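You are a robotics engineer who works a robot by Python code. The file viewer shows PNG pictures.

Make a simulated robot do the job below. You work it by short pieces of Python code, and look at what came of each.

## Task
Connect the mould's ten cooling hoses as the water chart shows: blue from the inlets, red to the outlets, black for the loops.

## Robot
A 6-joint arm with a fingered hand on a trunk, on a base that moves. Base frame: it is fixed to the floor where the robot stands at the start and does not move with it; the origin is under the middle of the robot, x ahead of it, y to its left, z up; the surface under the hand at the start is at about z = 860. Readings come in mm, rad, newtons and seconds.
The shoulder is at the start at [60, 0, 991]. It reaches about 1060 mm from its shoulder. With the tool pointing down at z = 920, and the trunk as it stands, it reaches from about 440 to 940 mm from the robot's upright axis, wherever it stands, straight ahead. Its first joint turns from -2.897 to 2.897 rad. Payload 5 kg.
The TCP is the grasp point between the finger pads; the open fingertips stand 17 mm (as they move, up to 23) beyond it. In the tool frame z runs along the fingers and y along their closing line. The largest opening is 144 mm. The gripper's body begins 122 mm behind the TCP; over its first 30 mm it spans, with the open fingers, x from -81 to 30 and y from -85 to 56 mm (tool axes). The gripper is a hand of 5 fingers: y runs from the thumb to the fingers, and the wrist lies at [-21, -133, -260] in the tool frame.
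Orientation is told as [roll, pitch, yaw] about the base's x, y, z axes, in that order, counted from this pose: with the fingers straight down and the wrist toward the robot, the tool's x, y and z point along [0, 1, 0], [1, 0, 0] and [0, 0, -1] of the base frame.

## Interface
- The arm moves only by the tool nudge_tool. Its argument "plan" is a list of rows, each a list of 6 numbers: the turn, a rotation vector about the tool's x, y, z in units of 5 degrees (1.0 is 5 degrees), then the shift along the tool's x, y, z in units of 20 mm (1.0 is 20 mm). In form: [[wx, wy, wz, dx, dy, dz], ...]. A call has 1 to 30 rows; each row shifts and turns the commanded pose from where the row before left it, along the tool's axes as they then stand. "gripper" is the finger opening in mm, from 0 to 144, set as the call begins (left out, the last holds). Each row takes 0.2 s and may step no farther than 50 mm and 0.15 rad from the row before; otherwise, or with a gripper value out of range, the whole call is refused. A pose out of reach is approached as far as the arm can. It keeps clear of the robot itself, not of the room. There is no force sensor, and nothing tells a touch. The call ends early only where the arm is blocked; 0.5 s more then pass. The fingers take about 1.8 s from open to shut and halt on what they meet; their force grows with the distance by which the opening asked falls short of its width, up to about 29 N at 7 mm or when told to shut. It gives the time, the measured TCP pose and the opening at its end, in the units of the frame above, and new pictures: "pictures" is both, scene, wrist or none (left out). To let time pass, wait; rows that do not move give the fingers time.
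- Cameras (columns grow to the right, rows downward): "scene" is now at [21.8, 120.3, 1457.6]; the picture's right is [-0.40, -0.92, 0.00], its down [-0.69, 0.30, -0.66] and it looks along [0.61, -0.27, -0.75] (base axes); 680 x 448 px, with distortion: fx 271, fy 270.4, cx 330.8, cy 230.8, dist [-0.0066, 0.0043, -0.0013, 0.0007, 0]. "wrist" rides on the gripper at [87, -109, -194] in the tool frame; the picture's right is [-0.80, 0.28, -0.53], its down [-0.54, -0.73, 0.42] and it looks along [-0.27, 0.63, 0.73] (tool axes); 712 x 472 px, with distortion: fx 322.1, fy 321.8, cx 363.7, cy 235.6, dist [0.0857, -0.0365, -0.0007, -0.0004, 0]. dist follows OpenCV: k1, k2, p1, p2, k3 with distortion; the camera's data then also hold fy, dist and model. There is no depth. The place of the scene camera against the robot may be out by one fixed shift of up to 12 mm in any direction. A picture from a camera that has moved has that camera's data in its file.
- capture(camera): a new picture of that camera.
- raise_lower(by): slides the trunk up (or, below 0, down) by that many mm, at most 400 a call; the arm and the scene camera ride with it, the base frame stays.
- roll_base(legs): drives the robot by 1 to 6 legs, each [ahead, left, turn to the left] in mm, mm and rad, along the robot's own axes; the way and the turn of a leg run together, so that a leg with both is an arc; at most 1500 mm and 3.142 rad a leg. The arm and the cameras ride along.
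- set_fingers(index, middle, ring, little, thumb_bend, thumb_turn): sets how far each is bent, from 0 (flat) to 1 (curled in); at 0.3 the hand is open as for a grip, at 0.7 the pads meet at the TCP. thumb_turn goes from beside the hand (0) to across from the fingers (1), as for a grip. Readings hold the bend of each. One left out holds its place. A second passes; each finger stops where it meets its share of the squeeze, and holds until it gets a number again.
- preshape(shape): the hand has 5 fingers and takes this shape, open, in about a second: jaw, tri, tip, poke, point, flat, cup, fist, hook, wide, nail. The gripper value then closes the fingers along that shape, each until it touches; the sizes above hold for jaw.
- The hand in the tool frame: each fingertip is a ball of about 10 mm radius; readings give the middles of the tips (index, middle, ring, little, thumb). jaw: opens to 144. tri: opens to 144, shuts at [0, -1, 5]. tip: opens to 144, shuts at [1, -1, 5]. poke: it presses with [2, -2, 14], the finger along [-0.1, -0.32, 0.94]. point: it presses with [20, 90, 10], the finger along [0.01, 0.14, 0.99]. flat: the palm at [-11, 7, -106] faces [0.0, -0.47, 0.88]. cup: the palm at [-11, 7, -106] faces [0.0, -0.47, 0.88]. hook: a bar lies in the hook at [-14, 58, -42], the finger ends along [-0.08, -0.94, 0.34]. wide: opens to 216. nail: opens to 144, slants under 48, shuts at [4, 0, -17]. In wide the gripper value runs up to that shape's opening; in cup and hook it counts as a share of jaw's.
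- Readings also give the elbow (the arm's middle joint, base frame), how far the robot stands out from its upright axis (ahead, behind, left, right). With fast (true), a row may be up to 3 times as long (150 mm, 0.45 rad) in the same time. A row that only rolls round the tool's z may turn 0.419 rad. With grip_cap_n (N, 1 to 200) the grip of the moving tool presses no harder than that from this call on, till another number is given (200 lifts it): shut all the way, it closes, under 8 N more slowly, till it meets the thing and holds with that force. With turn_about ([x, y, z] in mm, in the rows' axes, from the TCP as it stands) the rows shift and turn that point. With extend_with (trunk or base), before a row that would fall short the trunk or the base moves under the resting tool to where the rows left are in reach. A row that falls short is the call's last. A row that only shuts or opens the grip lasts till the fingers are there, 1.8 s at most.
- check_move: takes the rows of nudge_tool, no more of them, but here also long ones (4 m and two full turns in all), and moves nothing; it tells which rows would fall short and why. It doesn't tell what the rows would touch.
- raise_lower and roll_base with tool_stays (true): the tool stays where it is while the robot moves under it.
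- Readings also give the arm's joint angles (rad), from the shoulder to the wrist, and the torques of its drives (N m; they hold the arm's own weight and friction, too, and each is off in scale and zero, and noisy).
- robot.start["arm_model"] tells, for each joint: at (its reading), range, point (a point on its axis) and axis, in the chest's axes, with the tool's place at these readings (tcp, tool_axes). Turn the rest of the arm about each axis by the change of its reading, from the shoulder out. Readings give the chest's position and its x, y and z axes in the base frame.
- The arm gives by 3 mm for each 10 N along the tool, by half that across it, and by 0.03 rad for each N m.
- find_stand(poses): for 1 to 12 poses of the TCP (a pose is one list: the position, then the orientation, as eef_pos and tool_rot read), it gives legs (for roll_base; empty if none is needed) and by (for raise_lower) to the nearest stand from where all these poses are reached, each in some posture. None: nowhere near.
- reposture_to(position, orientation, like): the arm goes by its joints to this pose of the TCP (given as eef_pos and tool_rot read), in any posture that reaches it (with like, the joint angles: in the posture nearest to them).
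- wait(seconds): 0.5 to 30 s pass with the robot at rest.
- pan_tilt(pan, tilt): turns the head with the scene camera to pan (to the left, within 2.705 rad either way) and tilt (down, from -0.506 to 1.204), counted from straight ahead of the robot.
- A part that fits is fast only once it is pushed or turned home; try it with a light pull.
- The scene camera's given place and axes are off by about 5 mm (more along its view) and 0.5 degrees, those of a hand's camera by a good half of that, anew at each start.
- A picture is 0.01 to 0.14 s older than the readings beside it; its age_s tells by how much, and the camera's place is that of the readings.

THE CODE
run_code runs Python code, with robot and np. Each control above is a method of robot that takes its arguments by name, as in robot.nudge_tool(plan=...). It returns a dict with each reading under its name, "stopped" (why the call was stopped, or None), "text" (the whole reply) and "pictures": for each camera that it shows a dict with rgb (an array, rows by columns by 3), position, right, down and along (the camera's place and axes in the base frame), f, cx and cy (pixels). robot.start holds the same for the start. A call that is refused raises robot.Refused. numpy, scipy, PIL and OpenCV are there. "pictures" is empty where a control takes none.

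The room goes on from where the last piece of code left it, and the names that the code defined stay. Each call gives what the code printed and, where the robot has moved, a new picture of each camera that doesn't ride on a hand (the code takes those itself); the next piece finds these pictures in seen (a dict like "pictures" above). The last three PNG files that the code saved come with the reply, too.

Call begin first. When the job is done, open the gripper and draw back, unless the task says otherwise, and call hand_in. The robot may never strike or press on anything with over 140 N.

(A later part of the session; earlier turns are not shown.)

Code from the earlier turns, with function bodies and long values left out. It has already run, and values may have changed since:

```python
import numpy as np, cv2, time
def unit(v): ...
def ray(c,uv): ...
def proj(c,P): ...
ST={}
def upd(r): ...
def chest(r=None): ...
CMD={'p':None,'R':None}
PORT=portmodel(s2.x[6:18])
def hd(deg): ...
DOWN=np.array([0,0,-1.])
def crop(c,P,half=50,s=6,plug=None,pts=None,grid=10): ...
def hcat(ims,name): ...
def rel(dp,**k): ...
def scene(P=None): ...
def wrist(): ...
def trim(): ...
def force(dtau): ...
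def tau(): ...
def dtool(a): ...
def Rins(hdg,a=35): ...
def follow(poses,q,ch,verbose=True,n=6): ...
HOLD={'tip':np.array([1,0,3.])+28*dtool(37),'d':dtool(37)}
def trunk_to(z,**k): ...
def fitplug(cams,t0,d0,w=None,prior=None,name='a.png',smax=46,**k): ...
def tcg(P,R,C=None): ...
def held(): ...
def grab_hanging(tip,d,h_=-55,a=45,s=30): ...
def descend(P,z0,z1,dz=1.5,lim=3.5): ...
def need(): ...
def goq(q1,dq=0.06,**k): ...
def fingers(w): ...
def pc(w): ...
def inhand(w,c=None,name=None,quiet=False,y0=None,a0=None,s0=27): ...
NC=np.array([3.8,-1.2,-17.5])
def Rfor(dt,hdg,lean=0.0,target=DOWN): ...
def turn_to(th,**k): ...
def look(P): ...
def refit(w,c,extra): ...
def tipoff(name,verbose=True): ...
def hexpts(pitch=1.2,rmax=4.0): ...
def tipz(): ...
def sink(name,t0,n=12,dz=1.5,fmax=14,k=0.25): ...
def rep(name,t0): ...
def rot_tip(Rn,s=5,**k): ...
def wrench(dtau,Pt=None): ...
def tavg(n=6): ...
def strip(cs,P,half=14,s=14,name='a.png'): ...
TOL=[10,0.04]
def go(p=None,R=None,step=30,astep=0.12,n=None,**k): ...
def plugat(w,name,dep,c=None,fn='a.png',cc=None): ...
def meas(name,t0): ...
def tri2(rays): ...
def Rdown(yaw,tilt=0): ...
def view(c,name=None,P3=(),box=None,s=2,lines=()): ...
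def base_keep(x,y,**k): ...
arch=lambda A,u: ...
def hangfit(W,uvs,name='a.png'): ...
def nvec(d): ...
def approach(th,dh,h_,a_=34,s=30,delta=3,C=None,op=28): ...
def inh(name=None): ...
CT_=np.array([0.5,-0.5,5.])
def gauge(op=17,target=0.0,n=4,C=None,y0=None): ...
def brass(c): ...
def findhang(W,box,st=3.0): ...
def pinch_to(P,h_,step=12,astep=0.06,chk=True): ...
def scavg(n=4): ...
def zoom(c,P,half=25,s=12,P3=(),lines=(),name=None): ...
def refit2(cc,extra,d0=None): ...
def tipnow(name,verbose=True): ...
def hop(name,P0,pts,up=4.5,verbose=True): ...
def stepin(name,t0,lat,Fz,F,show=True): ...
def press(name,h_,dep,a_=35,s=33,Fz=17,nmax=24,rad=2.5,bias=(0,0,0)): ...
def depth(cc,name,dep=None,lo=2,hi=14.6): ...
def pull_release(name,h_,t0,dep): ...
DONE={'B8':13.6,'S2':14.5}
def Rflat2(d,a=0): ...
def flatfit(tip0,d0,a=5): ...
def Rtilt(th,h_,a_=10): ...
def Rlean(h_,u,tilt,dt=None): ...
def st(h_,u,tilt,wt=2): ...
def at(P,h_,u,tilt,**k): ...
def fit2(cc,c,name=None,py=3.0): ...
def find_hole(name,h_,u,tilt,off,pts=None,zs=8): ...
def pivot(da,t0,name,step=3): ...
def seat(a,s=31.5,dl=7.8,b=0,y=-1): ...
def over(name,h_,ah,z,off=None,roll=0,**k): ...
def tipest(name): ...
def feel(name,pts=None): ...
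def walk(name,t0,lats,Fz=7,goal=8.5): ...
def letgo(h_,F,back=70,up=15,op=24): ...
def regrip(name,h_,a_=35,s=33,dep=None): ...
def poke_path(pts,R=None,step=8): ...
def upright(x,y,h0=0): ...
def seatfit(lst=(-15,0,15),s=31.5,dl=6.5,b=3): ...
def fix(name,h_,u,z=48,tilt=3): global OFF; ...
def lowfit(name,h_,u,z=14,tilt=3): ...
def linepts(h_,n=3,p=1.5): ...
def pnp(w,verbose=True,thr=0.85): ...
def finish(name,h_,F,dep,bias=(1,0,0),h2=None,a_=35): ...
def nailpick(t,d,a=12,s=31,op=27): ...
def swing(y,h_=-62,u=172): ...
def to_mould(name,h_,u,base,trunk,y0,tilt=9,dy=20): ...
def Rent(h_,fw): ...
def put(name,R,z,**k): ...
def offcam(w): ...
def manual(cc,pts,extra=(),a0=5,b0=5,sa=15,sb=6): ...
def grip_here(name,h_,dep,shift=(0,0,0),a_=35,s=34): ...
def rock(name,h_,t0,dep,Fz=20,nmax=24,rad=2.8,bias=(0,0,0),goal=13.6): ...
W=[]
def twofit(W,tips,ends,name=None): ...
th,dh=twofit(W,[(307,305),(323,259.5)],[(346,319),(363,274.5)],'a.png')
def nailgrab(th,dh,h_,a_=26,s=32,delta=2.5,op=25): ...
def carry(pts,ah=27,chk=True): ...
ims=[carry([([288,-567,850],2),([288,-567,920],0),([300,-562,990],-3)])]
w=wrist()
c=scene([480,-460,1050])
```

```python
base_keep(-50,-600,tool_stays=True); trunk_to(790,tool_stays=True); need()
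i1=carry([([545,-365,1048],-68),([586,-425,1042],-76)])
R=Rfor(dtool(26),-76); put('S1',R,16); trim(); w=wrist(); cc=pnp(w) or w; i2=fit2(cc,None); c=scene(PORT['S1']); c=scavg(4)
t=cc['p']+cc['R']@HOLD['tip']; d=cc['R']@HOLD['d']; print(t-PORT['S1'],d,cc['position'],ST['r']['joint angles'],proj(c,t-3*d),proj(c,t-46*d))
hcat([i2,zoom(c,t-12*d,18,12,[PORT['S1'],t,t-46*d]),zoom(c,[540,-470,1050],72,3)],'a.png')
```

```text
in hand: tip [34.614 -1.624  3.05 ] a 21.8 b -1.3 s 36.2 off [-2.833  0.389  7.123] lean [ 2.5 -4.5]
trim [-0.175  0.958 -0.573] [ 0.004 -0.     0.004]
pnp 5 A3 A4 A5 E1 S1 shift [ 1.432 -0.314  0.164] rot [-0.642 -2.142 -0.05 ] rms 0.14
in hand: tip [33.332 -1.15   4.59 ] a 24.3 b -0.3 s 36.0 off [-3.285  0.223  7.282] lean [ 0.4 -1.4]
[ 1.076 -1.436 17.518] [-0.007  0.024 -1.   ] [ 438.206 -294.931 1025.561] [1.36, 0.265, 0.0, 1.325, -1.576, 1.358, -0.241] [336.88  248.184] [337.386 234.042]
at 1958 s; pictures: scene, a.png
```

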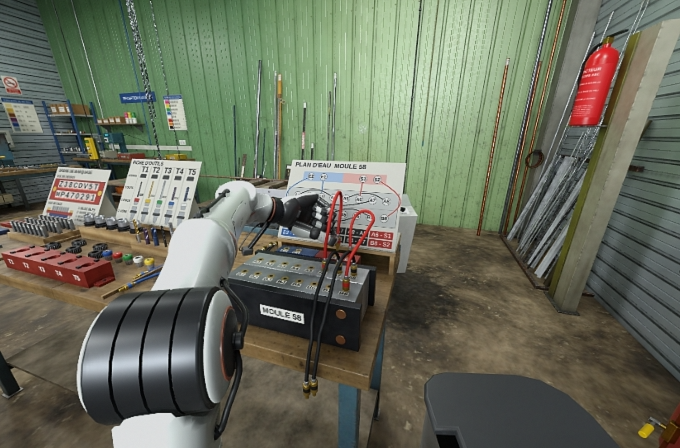

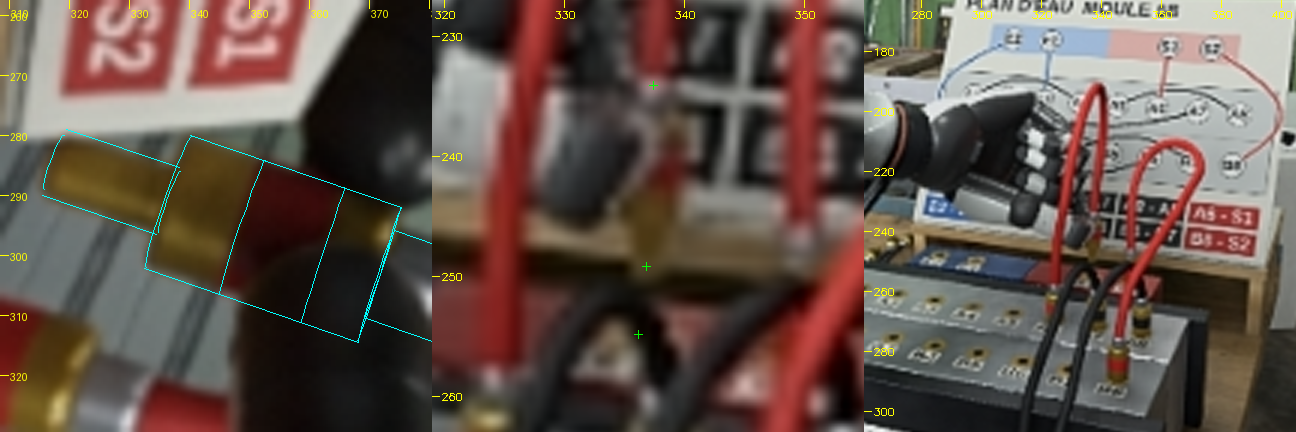

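```python
def finish(name,h_,F,dep,bias=(0,0,0),h2=None,a_=35,back=70):
    h2=h_ if h2 is None else h2; P=PORT[name]; R=Rins(h2,a_)
    letgo(h_,F,back=back); upd(robot.preshape(shape='tip')); go(gripper=26)
    go(tcg(P+[0,0,40]-hd(h2)*26,R,CT_),R,step=12,astep=0.06); w=wrist(); cc=pnp(w,False) or w
    dep,t,d=depth(cc,name,dep); print('stands: depth %.1f lean'%dep,np.degrees(-d[:2]).round(1)); i1=crop(cc,t-22*d,32,6,(t,d))
    t0,i0=grip_here(name,h2,dep,a_=a_)
    dep,ims=rock(name,h2,t0,dep,bias=bias,nmax=30)
    if dep>13.6: ims.append(pull_release(name,h2,t0,dep)); DONE[name]=dep
    hcat([i1,i0]+ims,'a.png'); return t0,dep
t0=feel('S1',linepts(-76))
WS=[(0,0),(0,0),(0,1),(1,0),(0,-1),(-1,0),(0,1.5),(1.5,0),(0,-1.5),(-1.5,0),(0,0)]
F,cc=walk('S1',t0,WS,goal=7.8)
t0,dep=finish('S1',-76,F,7)
```

```text
touch [ 1.  -0.6  3.4] [ 0.1 -0.8 -4.4]
[0 0] F [0.1 0.3 5.4] tip [ 0.2 -1.  -4.5] sep 28.7
[0 0] F [ 0.3 -1.1  4.4] tip [ 0.1 -1.2 -6.4] sep 28.7
[0 1] F [ 0.4 -1.1  4.4] tip [ 0.1 -1.3 -6.9] sep 28.7
[1 0] F [-2.6 -0.5  4.8] tip [ 0.2 -1.4 -7.4] sep 28.7
[ 0 -1] F [-0.8  0.2  5.6] tip [ 0.5 -1.3 -7.6] sep 28.7
[-1  0] F [ 0.2 -1.5  7.8] tip [-0.6 -1.5 -7.9] sep 28.7
stands: depth 7.4 lean [-0.  -0.3]
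trim [ 0.72  -1.885  0.487] [-0.006 -0.004 -0.004]
S1 6N 7.5/7.9 | 10N 7.9/8.4 | 13N 8.4/9.3 | 17N 8.3/10.4 | 18N 8.2/10.8 | 19N 8.1/11.1 | 19N 7.9/12.2 | 19N 8.0/12.2 | 18N 8.1/12.9 | 19N 8.4/14.1 | 19N 8.7/14.9 | 20N 8.7/15.2 | 19N 8.8/15.2 | 21N 8.7/15.2 | 19N 8.5/15.3 | 19N 8.7/15.3 | 19N 8.6/15.4 | 22N 8.9/15.8 | 19N 9.0/15.8 | 22N 9.2/16.2 | 19N 9.1/16.2 | 19N 9.1/16.2 | 21N 9.1/16.4 | 20N 9.0/16.3 | 19N 9.1/16.4 | 18N 9.2/16.5 | 20N 9.4/16.7 | 19N 9.6/17.3 | 20N 9.5/17.4 | 19N 9.6/17.4
at 1996 s; pictures: scene, a.png
```

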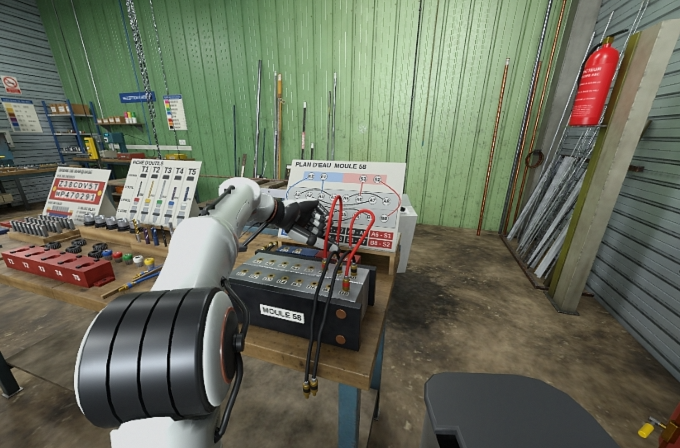

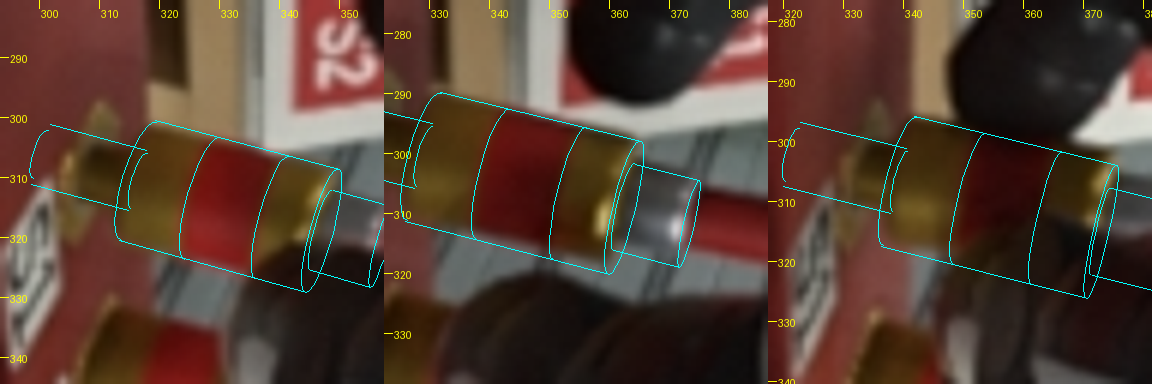

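```python
def rock(name,h_,t0,dep,Fz=20,nmax=24,rad=2.8,bias=(0,0,0),goal=13.6):
    P=PORT[name]; TOL[:]=[30,0.09]; Pn=CMD['p'].copy()+np.array(bias,float); zc=Pn[2]; F=force(tau()-t0); hist=[]; ims=[]; log=[]; Fl=[]
    seq=[(0,0),(0,0)]+[(rad,h_+180),(0,0),(rad,h_+90),(0,0),(rad,h_),(0,0),(rad,h_-90),(0,0)]*6
    for i,(r_,an) in enumerate(seq[:nmax]):
        ft=Fz if dep>7.8 else 11
        zc-=np.clip((ft-F[2])*0.5,-1,3.0); p=Pn+r_*hd(an); p[2]=zc; go(p); F=force(tau()-t0)
        w=wrist(); cc=pnp(w,False) or w; dep,t,d=depth(cc,name,dep); hand=P[2]-(cc['p']+cc['R']@HOLD['tip'])[2]; hist.append(dep); Fl.append(F[:2])
        g=cc['R'].T@(P+[0,0,20]-cc['p'])-CT_; dl=g@nvec(cc['R'].T@DOWN)
        log.append('%s %.1f/%.1f d%.1f'%(F.round(0).astype(int),dep,hand,dl))
        if held()<24 or hand-dep>8: print('slipping'); break
        if len(hist)>3 and min(hist[-3:])>goal and hand>goal and F[2]>Fz-4: break
        if i>=9 and i%8==1 and hist[-1]-hist[-9]<1.0: rad2=1.35; seq[i+1:]=[(r*rad2,a) for r,a in seq[i+1:]]
    print(name,' | '.join(log)); ims.append(crop(cc,t-22*d,32,6,(t,d)))
    p=Pn.copy(); p[2]=zc+F[2]*0.55; go(p,n=2)
    return dep,ims
print('side force now',force(tau()-t0))
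go(gripper=26); TOL[:]=[10,0.04]; rel(-6*hd(-76)+[0,0,6])
t0,i0=grip_here('S1',-76,9.5,2.0*hd(-76)); print('after closing',force(tau()-t0))
dep,ims=rock('S1',-76,t0,9.5,nmax=20)
if dep>13.6: ims.append(pull_release('S1',-76,t0,dep)); DONE['S1']=dep
hcat([i0]+ims,'a.png')
```

```text
side force now [-2.779  6.457  4.134]
trim [-0.439  1.422  0.054] [ 0.003  0.003 -0.   ]
after closing [0. 0. 0.]
slipping
S1 [ 0 -1  5] 9.2/9.9 d-3.0 | [ 0  0 10] 9.3/10.3 d-3.0 | [ 0 -3 13] 9.5/11.4 d-1.7 | [-1  2 17] 9.4/12.2 d-2.0 | [-6  0 17] 9.5/13.4 d-1.9 | [-2  2 18] 9.3/14.9 d-1.7 | [-3  6 19] 9.2/15.3 d-2.2 | [-2  2 20] 9.2/15.5 d-2.5 | [ 3  3 19] 9.2/16.0 d-2.1 | [-4  2 20] 9.3/16.1 d-2.0 | [-4 -2 20] 9.7/16.9 d-0.9 | [-6  3 19] 9.5/17.2 d-0.9 | [-10   2  20] 9.5/17.4 d-1.4 | [ 0  2 18] 9.6/17.6 d-1.6 | [-3  7 19] 9.5/17.6 d-2.3
at 2010 s; pictures: scene, a.png
```

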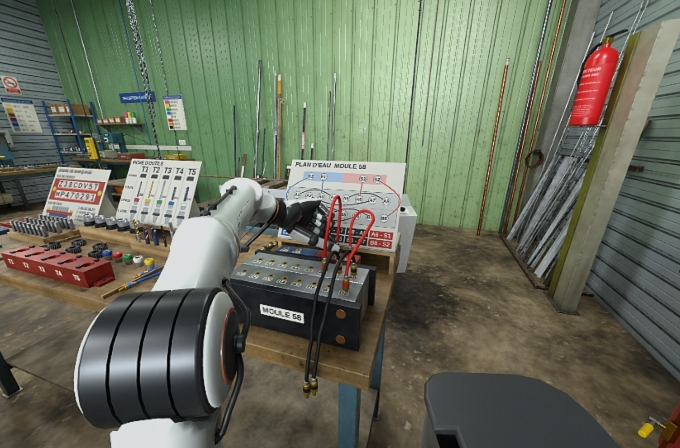

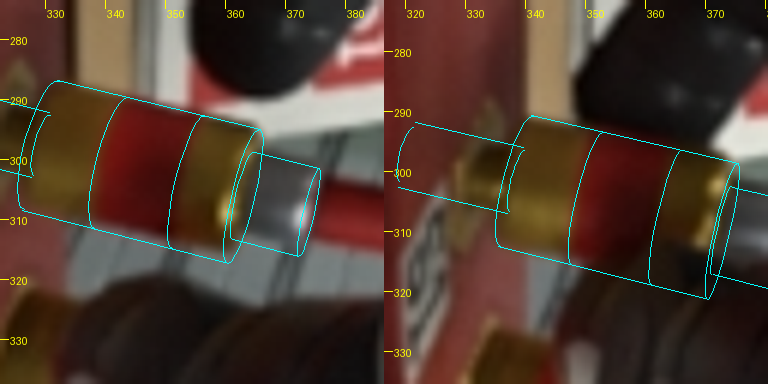

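```python
go(gripper=26); TOL[:]=[10,0.04]; rel(-6*hd(-76)+[0,0,8])
t0,i0=grip_here('S1',-76,9.5,1.2*hd(-76),s=35)
dep,ims=rock('S1',-76,t0,9.5,nmax=14,bias=3.8*hd(-166)+1.0*hd(104),rad=2.5)
if dep>13.6: ims.append(pull_release('S1',-76,t0,dep)); DONE['S1']=dep
hcat([i0]+ims,'a.png'); print(ST['r']['fingertips'])
```

```text
trim [ 0.637  0.234 -0.034] [ 0.001 -0.    -0.001]
S1 [3 1 2] 9.8/10.5 d-0.6 | [2 1 8] 10.0/10.6 d-0.4 | [ 3 -1 14] 10.3/11.3 d0.8 | [ 1  2 13] 12.7/14.4 d0.6 | [-1  0 15] 14.4/16.4 d0.4 | [ 1  2 17] 14.5/16.6 d0.2 | [-4  3 18] 14.0/17.9 d0.1
pull [ 2.5  2.1 -8.6] depth 14.2
S1 free: depth 14.0
[[-0.2, 25.2, 5.9], [-11.6, -6.1, -68.1], [-36.5, -9.6, -79.2], [-50.9, -12.1, -87.4], [-0.6, -25.3, 3.8]]
at 2024 s; pictures: scene, a.png
```

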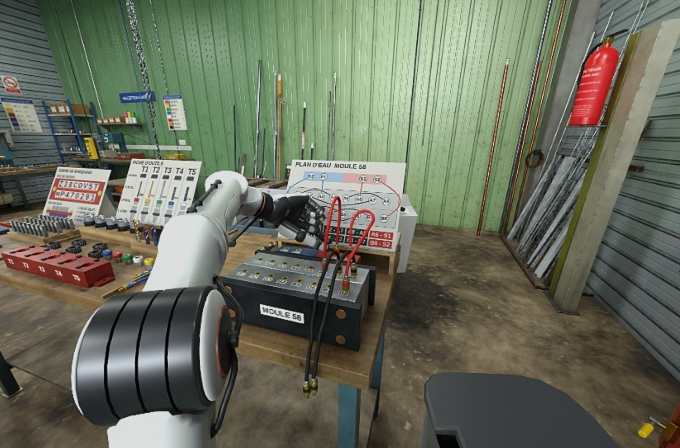

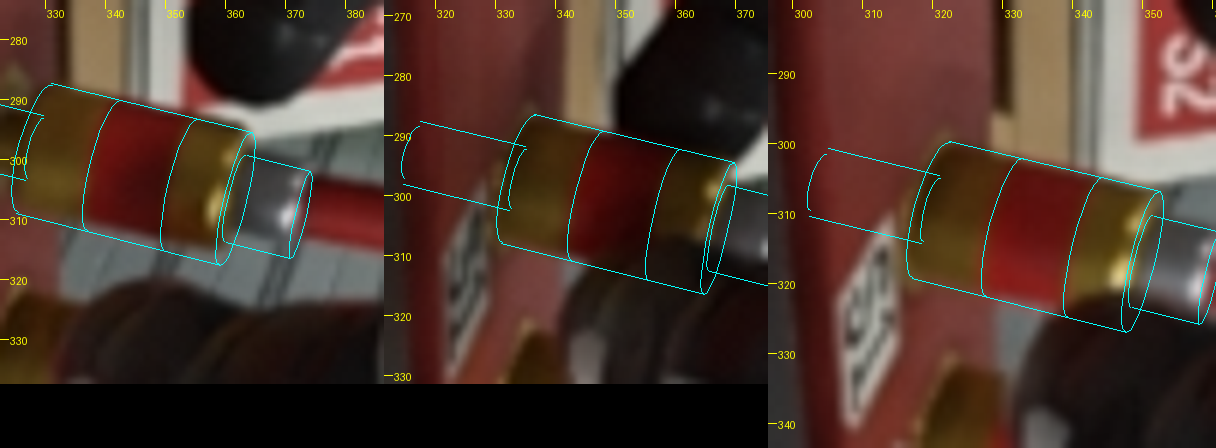

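```python
import inspect, types
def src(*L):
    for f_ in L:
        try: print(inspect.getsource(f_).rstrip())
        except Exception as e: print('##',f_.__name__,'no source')
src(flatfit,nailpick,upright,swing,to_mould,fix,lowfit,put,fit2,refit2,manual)
```

```text
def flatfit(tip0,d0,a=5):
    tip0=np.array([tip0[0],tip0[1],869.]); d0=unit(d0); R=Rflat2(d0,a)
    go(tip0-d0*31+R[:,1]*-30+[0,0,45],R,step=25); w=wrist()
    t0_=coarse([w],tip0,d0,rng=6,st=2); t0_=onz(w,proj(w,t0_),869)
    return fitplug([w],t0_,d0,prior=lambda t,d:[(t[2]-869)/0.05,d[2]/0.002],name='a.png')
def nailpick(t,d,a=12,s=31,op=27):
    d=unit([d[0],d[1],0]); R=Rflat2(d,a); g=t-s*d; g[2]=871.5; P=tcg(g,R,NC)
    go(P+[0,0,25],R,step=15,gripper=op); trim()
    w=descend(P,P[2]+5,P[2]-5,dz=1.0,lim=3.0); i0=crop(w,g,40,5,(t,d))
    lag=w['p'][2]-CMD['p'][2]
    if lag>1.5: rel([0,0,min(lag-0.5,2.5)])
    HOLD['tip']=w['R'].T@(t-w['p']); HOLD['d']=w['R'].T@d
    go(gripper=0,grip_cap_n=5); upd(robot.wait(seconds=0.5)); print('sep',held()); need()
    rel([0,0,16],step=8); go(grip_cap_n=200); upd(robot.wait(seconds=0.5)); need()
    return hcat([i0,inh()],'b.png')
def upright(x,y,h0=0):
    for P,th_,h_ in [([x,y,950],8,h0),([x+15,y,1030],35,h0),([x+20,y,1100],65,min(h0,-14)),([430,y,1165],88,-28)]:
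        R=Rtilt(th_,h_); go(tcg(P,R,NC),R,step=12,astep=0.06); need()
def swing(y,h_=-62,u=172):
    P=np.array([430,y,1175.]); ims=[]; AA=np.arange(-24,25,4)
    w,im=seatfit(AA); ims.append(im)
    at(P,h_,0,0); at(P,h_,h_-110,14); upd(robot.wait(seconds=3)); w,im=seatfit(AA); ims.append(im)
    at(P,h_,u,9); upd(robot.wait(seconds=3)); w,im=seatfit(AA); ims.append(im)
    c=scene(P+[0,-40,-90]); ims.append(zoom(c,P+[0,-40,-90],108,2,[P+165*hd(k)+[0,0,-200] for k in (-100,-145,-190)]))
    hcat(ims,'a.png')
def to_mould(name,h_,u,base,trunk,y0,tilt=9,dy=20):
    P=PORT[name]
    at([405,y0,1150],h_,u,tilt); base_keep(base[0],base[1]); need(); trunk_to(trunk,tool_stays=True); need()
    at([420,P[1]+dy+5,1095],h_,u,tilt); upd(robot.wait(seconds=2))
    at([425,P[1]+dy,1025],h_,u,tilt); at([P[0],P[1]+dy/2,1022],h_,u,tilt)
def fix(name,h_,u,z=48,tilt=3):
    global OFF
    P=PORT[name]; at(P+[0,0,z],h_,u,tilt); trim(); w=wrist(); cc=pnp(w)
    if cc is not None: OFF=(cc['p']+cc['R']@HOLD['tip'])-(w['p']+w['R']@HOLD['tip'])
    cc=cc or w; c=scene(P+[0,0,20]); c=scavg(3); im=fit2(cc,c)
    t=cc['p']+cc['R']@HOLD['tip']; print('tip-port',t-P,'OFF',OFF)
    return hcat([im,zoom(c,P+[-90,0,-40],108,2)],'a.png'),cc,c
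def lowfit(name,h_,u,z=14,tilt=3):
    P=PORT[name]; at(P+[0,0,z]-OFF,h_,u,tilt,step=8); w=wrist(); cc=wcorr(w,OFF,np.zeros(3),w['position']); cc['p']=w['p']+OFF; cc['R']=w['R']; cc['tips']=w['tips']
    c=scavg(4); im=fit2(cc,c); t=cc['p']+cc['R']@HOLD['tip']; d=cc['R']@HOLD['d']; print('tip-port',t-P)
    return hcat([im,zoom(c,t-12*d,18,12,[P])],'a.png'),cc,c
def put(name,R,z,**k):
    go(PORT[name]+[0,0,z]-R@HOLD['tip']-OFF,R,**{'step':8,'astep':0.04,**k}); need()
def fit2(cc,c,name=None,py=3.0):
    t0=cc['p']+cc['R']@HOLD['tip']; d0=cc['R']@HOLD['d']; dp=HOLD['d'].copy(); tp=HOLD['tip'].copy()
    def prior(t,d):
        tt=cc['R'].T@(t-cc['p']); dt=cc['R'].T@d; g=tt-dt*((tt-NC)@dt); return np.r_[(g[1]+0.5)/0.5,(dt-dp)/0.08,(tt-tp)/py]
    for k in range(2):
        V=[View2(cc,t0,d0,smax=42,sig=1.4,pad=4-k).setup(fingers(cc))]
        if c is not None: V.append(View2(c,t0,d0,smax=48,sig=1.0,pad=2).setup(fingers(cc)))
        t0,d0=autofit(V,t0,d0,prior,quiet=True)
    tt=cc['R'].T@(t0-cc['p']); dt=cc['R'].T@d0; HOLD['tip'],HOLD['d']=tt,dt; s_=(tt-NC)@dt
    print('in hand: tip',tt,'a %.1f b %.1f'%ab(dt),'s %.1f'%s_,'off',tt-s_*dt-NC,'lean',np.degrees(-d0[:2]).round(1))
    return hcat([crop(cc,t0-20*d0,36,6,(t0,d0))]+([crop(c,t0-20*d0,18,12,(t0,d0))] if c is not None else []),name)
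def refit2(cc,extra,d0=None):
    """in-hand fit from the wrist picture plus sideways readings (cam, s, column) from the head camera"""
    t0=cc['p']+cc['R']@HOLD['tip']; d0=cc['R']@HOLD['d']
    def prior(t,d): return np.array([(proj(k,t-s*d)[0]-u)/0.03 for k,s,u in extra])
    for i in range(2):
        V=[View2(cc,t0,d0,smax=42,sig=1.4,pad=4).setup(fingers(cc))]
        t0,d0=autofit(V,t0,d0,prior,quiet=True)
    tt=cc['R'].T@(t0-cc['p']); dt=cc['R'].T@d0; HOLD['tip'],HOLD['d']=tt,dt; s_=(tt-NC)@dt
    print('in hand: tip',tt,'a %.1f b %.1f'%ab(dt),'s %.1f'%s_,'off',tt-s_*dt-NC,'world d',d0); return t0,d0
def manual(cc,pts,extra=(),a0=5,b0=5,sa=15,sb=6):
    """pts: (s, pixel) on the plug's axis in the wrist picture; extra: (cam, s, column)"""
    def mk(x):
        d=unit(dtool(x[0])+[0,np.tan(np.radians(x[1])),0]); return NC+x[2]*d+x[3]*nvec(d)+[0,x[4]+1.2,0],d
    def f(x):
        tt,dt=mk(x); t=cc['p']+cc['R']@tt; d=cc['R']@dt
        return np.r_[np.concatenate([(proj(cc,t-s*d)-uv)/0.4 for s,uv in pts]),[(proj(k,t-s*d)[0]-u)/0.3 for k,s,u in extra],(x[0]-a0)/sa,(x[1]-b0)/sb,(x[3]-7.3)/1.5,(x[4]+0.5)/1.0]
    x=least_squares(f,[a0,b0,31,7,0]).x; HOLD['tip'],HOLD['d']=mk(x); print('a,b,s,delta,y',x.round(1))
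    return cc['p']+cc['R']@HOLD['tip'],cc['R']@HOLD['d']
at 2024 s; pictures: none, as the robot has not moved
```

```python
TOL[:]=[10,0.04]
print(ST['p'],ST['r']['robot x, y, heading'],ST['r']['chest position'],ST['r']['joint angles'])
rel(-50*hd(-76)+[0,0,12],step=10)
rel(-30*hd(-76)+[-40,0,50],step=12)
print(ST['p'])
c=scene(np.array([440,-480,950.])); view(c,'a.png',s=2)
w=wrist(); view(w,'b.png',s=1.5)
```

```text
[ 577.1 -434.  1007.8] [-51.7, -597.8, 1.853] [-51.9, -600.4, 790.6] [1.323, 0.269, 0.0, 1.269, -1.44, 1.4, -0.253]
[ 517.8 -354.8 1068. ]
at 2029 s; pictures: scene, a.png, b.png
```

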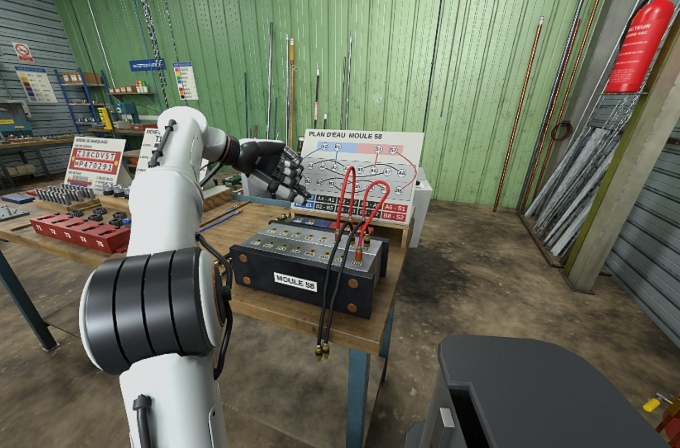

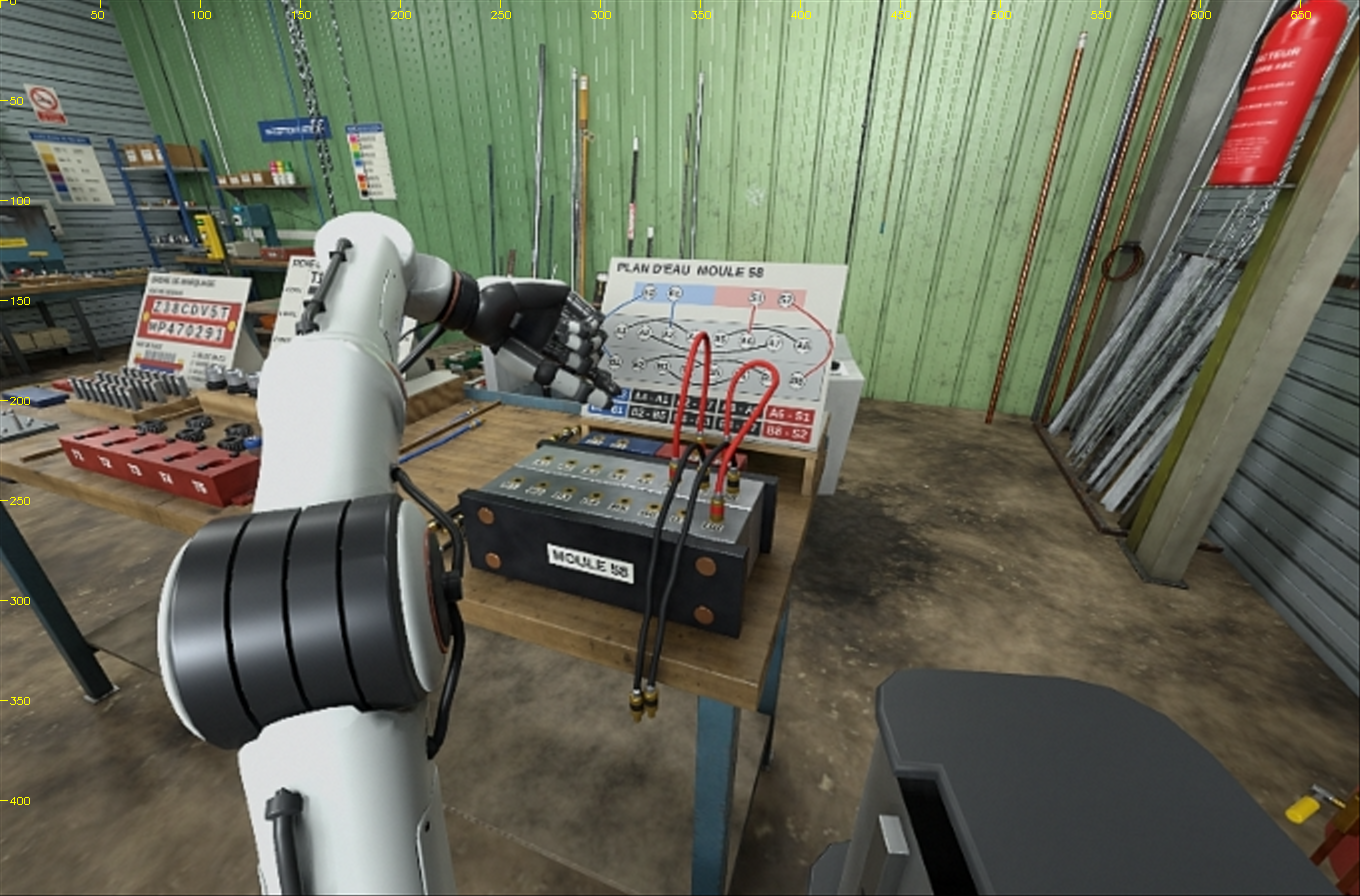

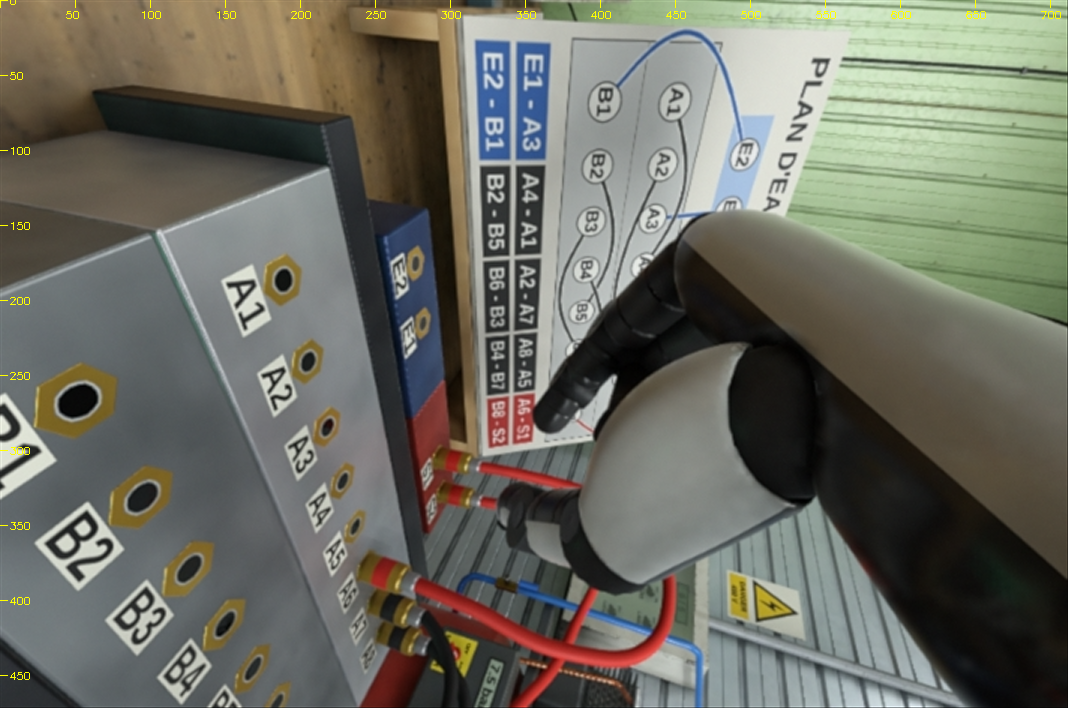

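```python
c=scavg(4)
zoom(c,[450,-500,1010],45,10,[PORT['A7'],PORT['A8'],PORT['A5']],name='a.png')
zoom(c,[320,-510,860],60,7,[[292,-519,778],[292,-503,774]],name='b.png')
print(c['position'])
```

```text
[ -87.847 -672.639 1289.624]
at 2029 s; pictures: a.png, b.png
```

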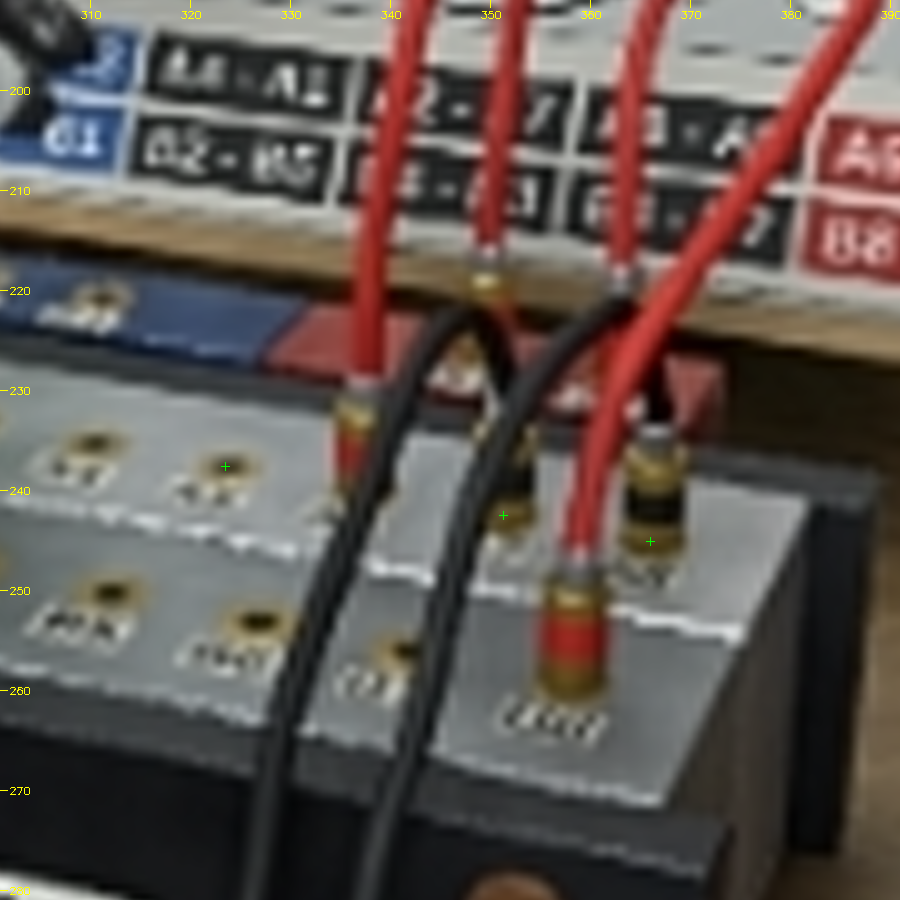

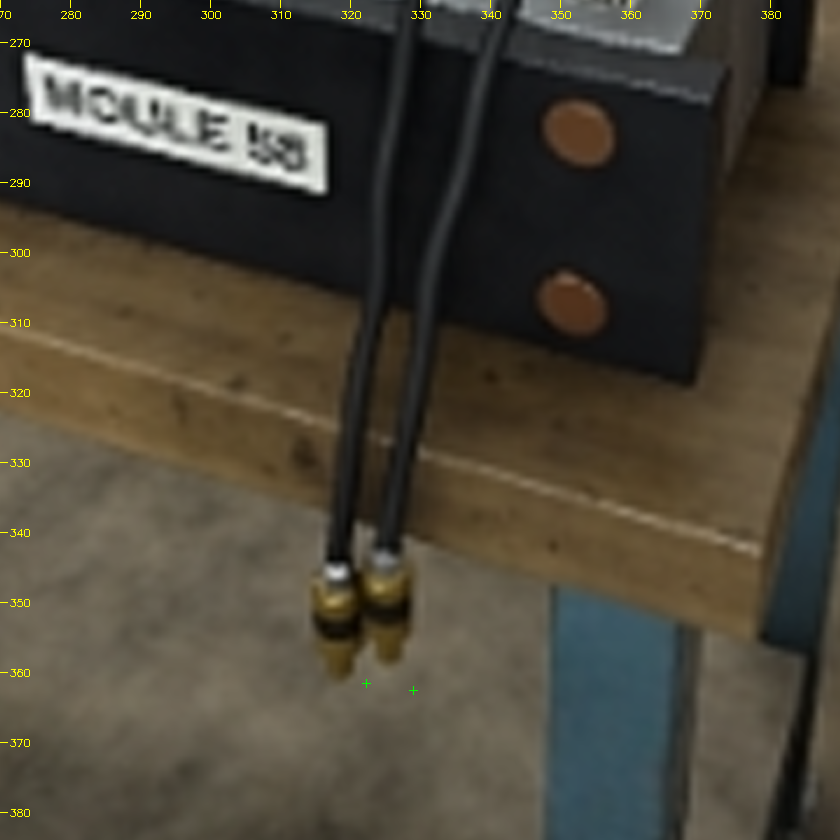

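```python
go([420,-350,1085],Rins(-60,35),step=15,astep=0.06)
base_keep(-295,-755); print(ST['p'],ST['r']['robot x, y, heading'])
upd(robot.preshape(shape='nail')); go(gripper=30)
trunk_to(630); print(ST['p'],ST['r']['joint angles'])
G=np.array([285,-508,810.])
q=np.array(ST['r']['joint angles'])
R1=Rins(-25,30); R2=Rins(5,33)
follow([(tcg(G-hd(-25)*70+[0,0,20],R1,NC),R1),(tcg(G-hd(5)*60+[0,0,10],R2,NC),R2)],q,chest());
```

```text
[ 177.1 -507.2 1084.3] [-292.2, -755.0, 1.86]
[ 178.3 -506.7  924.4] [1.018, -0.096, 0.0, 1.511, -1.45, 1.506, -0.384]
[ 238. -485.  825.] [ 1.29 -0.29  1.98 -0.84  0.46 -0.56] sv 0.22 lim 0.59 err 0.000 elbow [-362. -734.  983.] wr [ -13. -515.  973.]
[ 242. -511.  814.] [ 1.75 -0.26  1.95  0.81  0.87 -2.68] sv 0.17 lim 0.33 err 0.000 elbow [-362. -706.  985.] wr [  48. -661.  973.]
at 2039 s; pictures: scene
```

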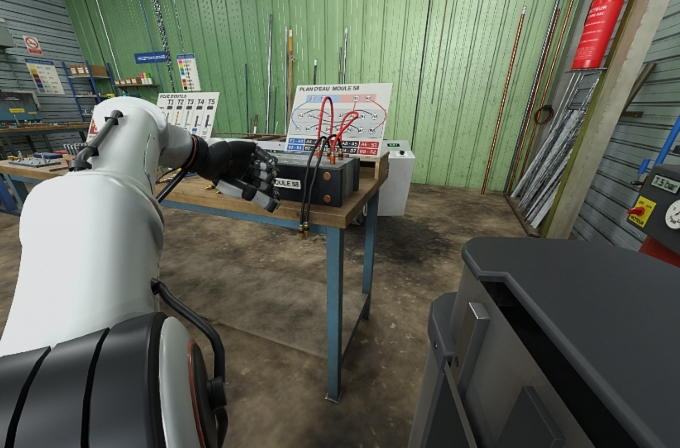

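```python
go(tcg(G-hd(-25)*75+[0,0,20],R1,NC),R1,step=15,astep=0.06); W=[wrist()]
go(tcg(G-hd(3)*65+[0,0,10],Rins(3,33),NC),Rins(3,33),step=12,astep=0.05); W.append(wrist())
print(ST['r']['joint angles']); print(np.array(ST['r']['fingertips']))
hcat([zoom(w,G,70,5,[[292,-519,778],[292,-503,774]]) for w in W],'a.png'); view(W[1],'b.png',s=1.5)
```

```text
[1.719, -0.286, 0.0, 1.977, 0.794, 0.812, -2.611]
[[  3.3  25.3 -15.7]
 [-12.   -5.2 -66.5]
 [-35.2 -10.2 -78.6]
 [-50.9 -12.1 -87.4]
 [  3.  -26.3 -17.7]]
at 2044 s; pictures: scene, a.png, b.png
```

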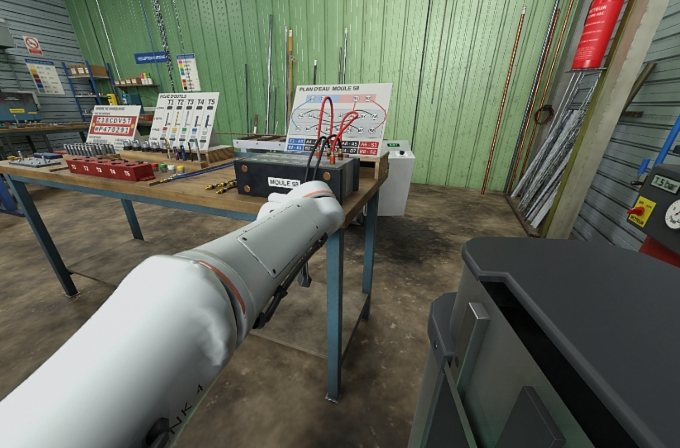

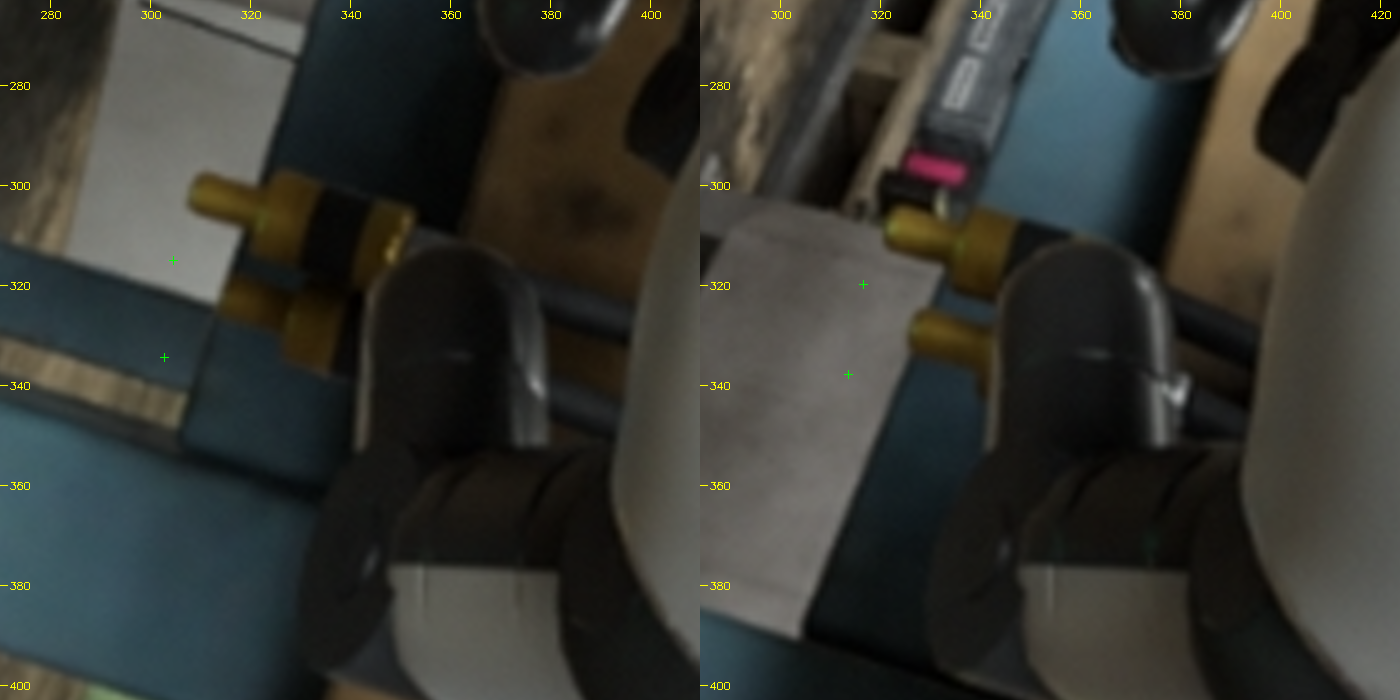

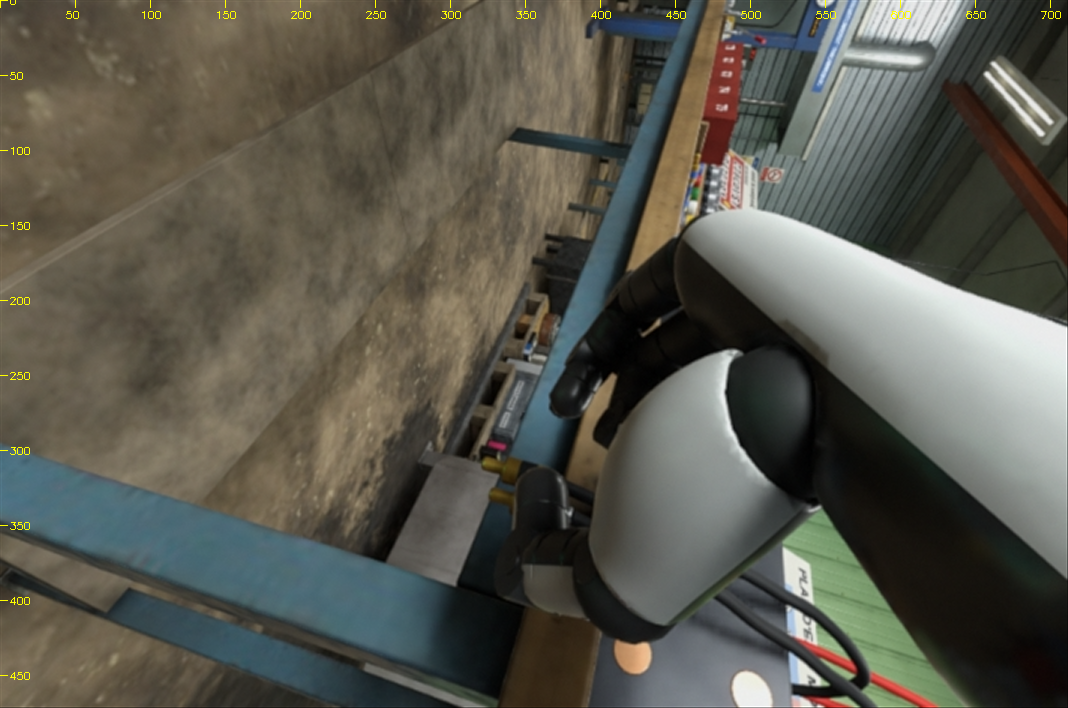

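```python
for a_,b_ in [((308,300.5),(321,308)),((314,321.5),(326,328.5))]:
    print(tri2([(W[0]['position'],ray(W[0],a_)),(W[1]['position'],ray(W[1],b_))]))
go(tcg(G-hd(3)*60+[0,-40,25],Rins(3,33),NC),step=12); W.append(wrist())
go(tcg(G-hd(-35)*75+[0,-25,35],Rins(-35,30),NC),Rins(-35,30),step=12,astep=0.05); W.append(wrist())
print(ST['r']['joint angles'])
hcat([zoom(w,G+[0,0,10],70,5,[[292,-519,778],[292,-503,774]]) for w in W[2:]],'a.png')
```

```text
(array([ 293.633, -490.149,  772.539]), [np.float64(0.261301583097269), np.float64(0.2613015830972139)])
(array([ 296.418, -506.122,  783.377]), [np.float64(0.3299772464934153), np.float64(0.32997724649345117)])
[1.22, -0.243, 0.0, 1.908, -1.154, 0.7, -0.309]
at 2048 s; pictures: scene, a.png
```

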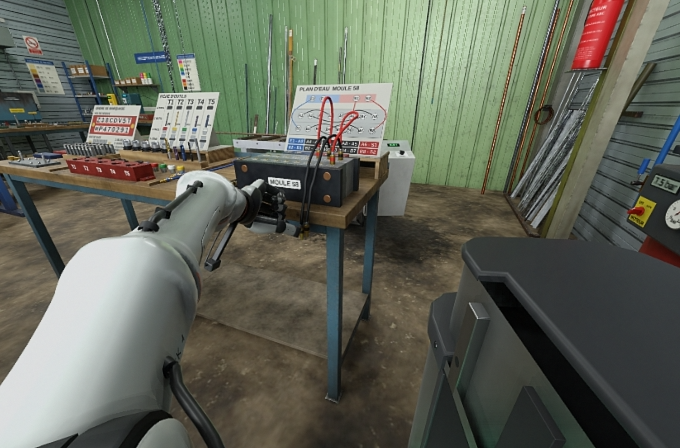

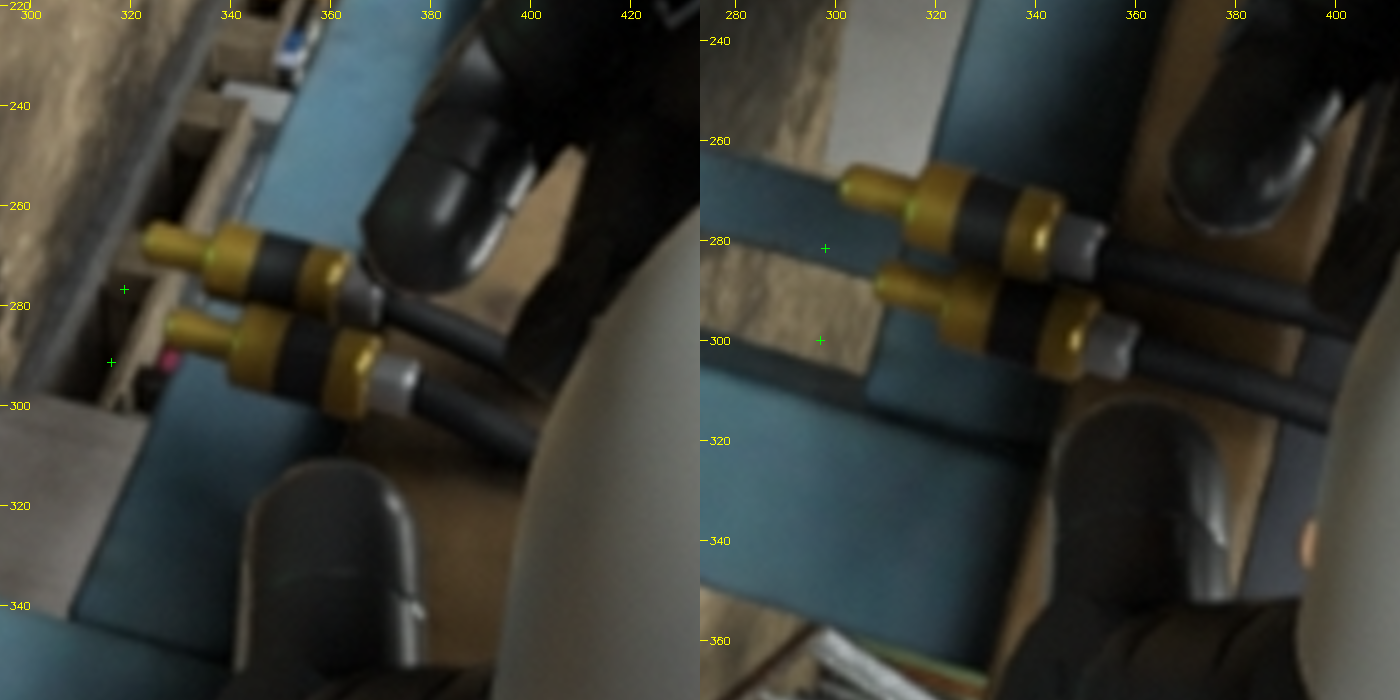

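```python
t7,d7=twofit(W[2:],[(322,267),(301,269)],[(370,279),(353,283)],name='a.png')
t8,d8=twofit(W[2:],[(327,284),(308,288)],[(377,297),(360,302)],name='b.png')
print(t7,d7,t8,d8)
c=scene(np.array([320,-500,880.])); c=scavg(3)
zoom(c,[330,-500,900],60,8,[t7,t8]+[[x,y,z] for (x,z) in ((300,870),(365,975)) for y in (-480,-500,-520)],name='c.png')
```

```text
fit tip [ 292.995 -489.825  773.316] d [-0.045  0.042 -0.998] rms 1.04 sd [0.253 0.136 0.12  0.008 0.013]
len 49.0 pinch [ 294.4 -491.1  804.3]
fit tip [ 297.221 -505.861  783.74 ] d [-0.04  -0.019 -0.999] rms 1.17 sd [0.356 0.168 0.157 0.01  0.017]
len 49.1 pinch [ 298.4 -505.3  814.7]
[ 292.995 -489.825  773.316] [-0.045  0.042 -0.998] [ 297.221 -505.861  783.74 ] [-0.04  -0.019 -0.999]
at 2049 s; pictures: scene, a.png, b.png, c.png
```

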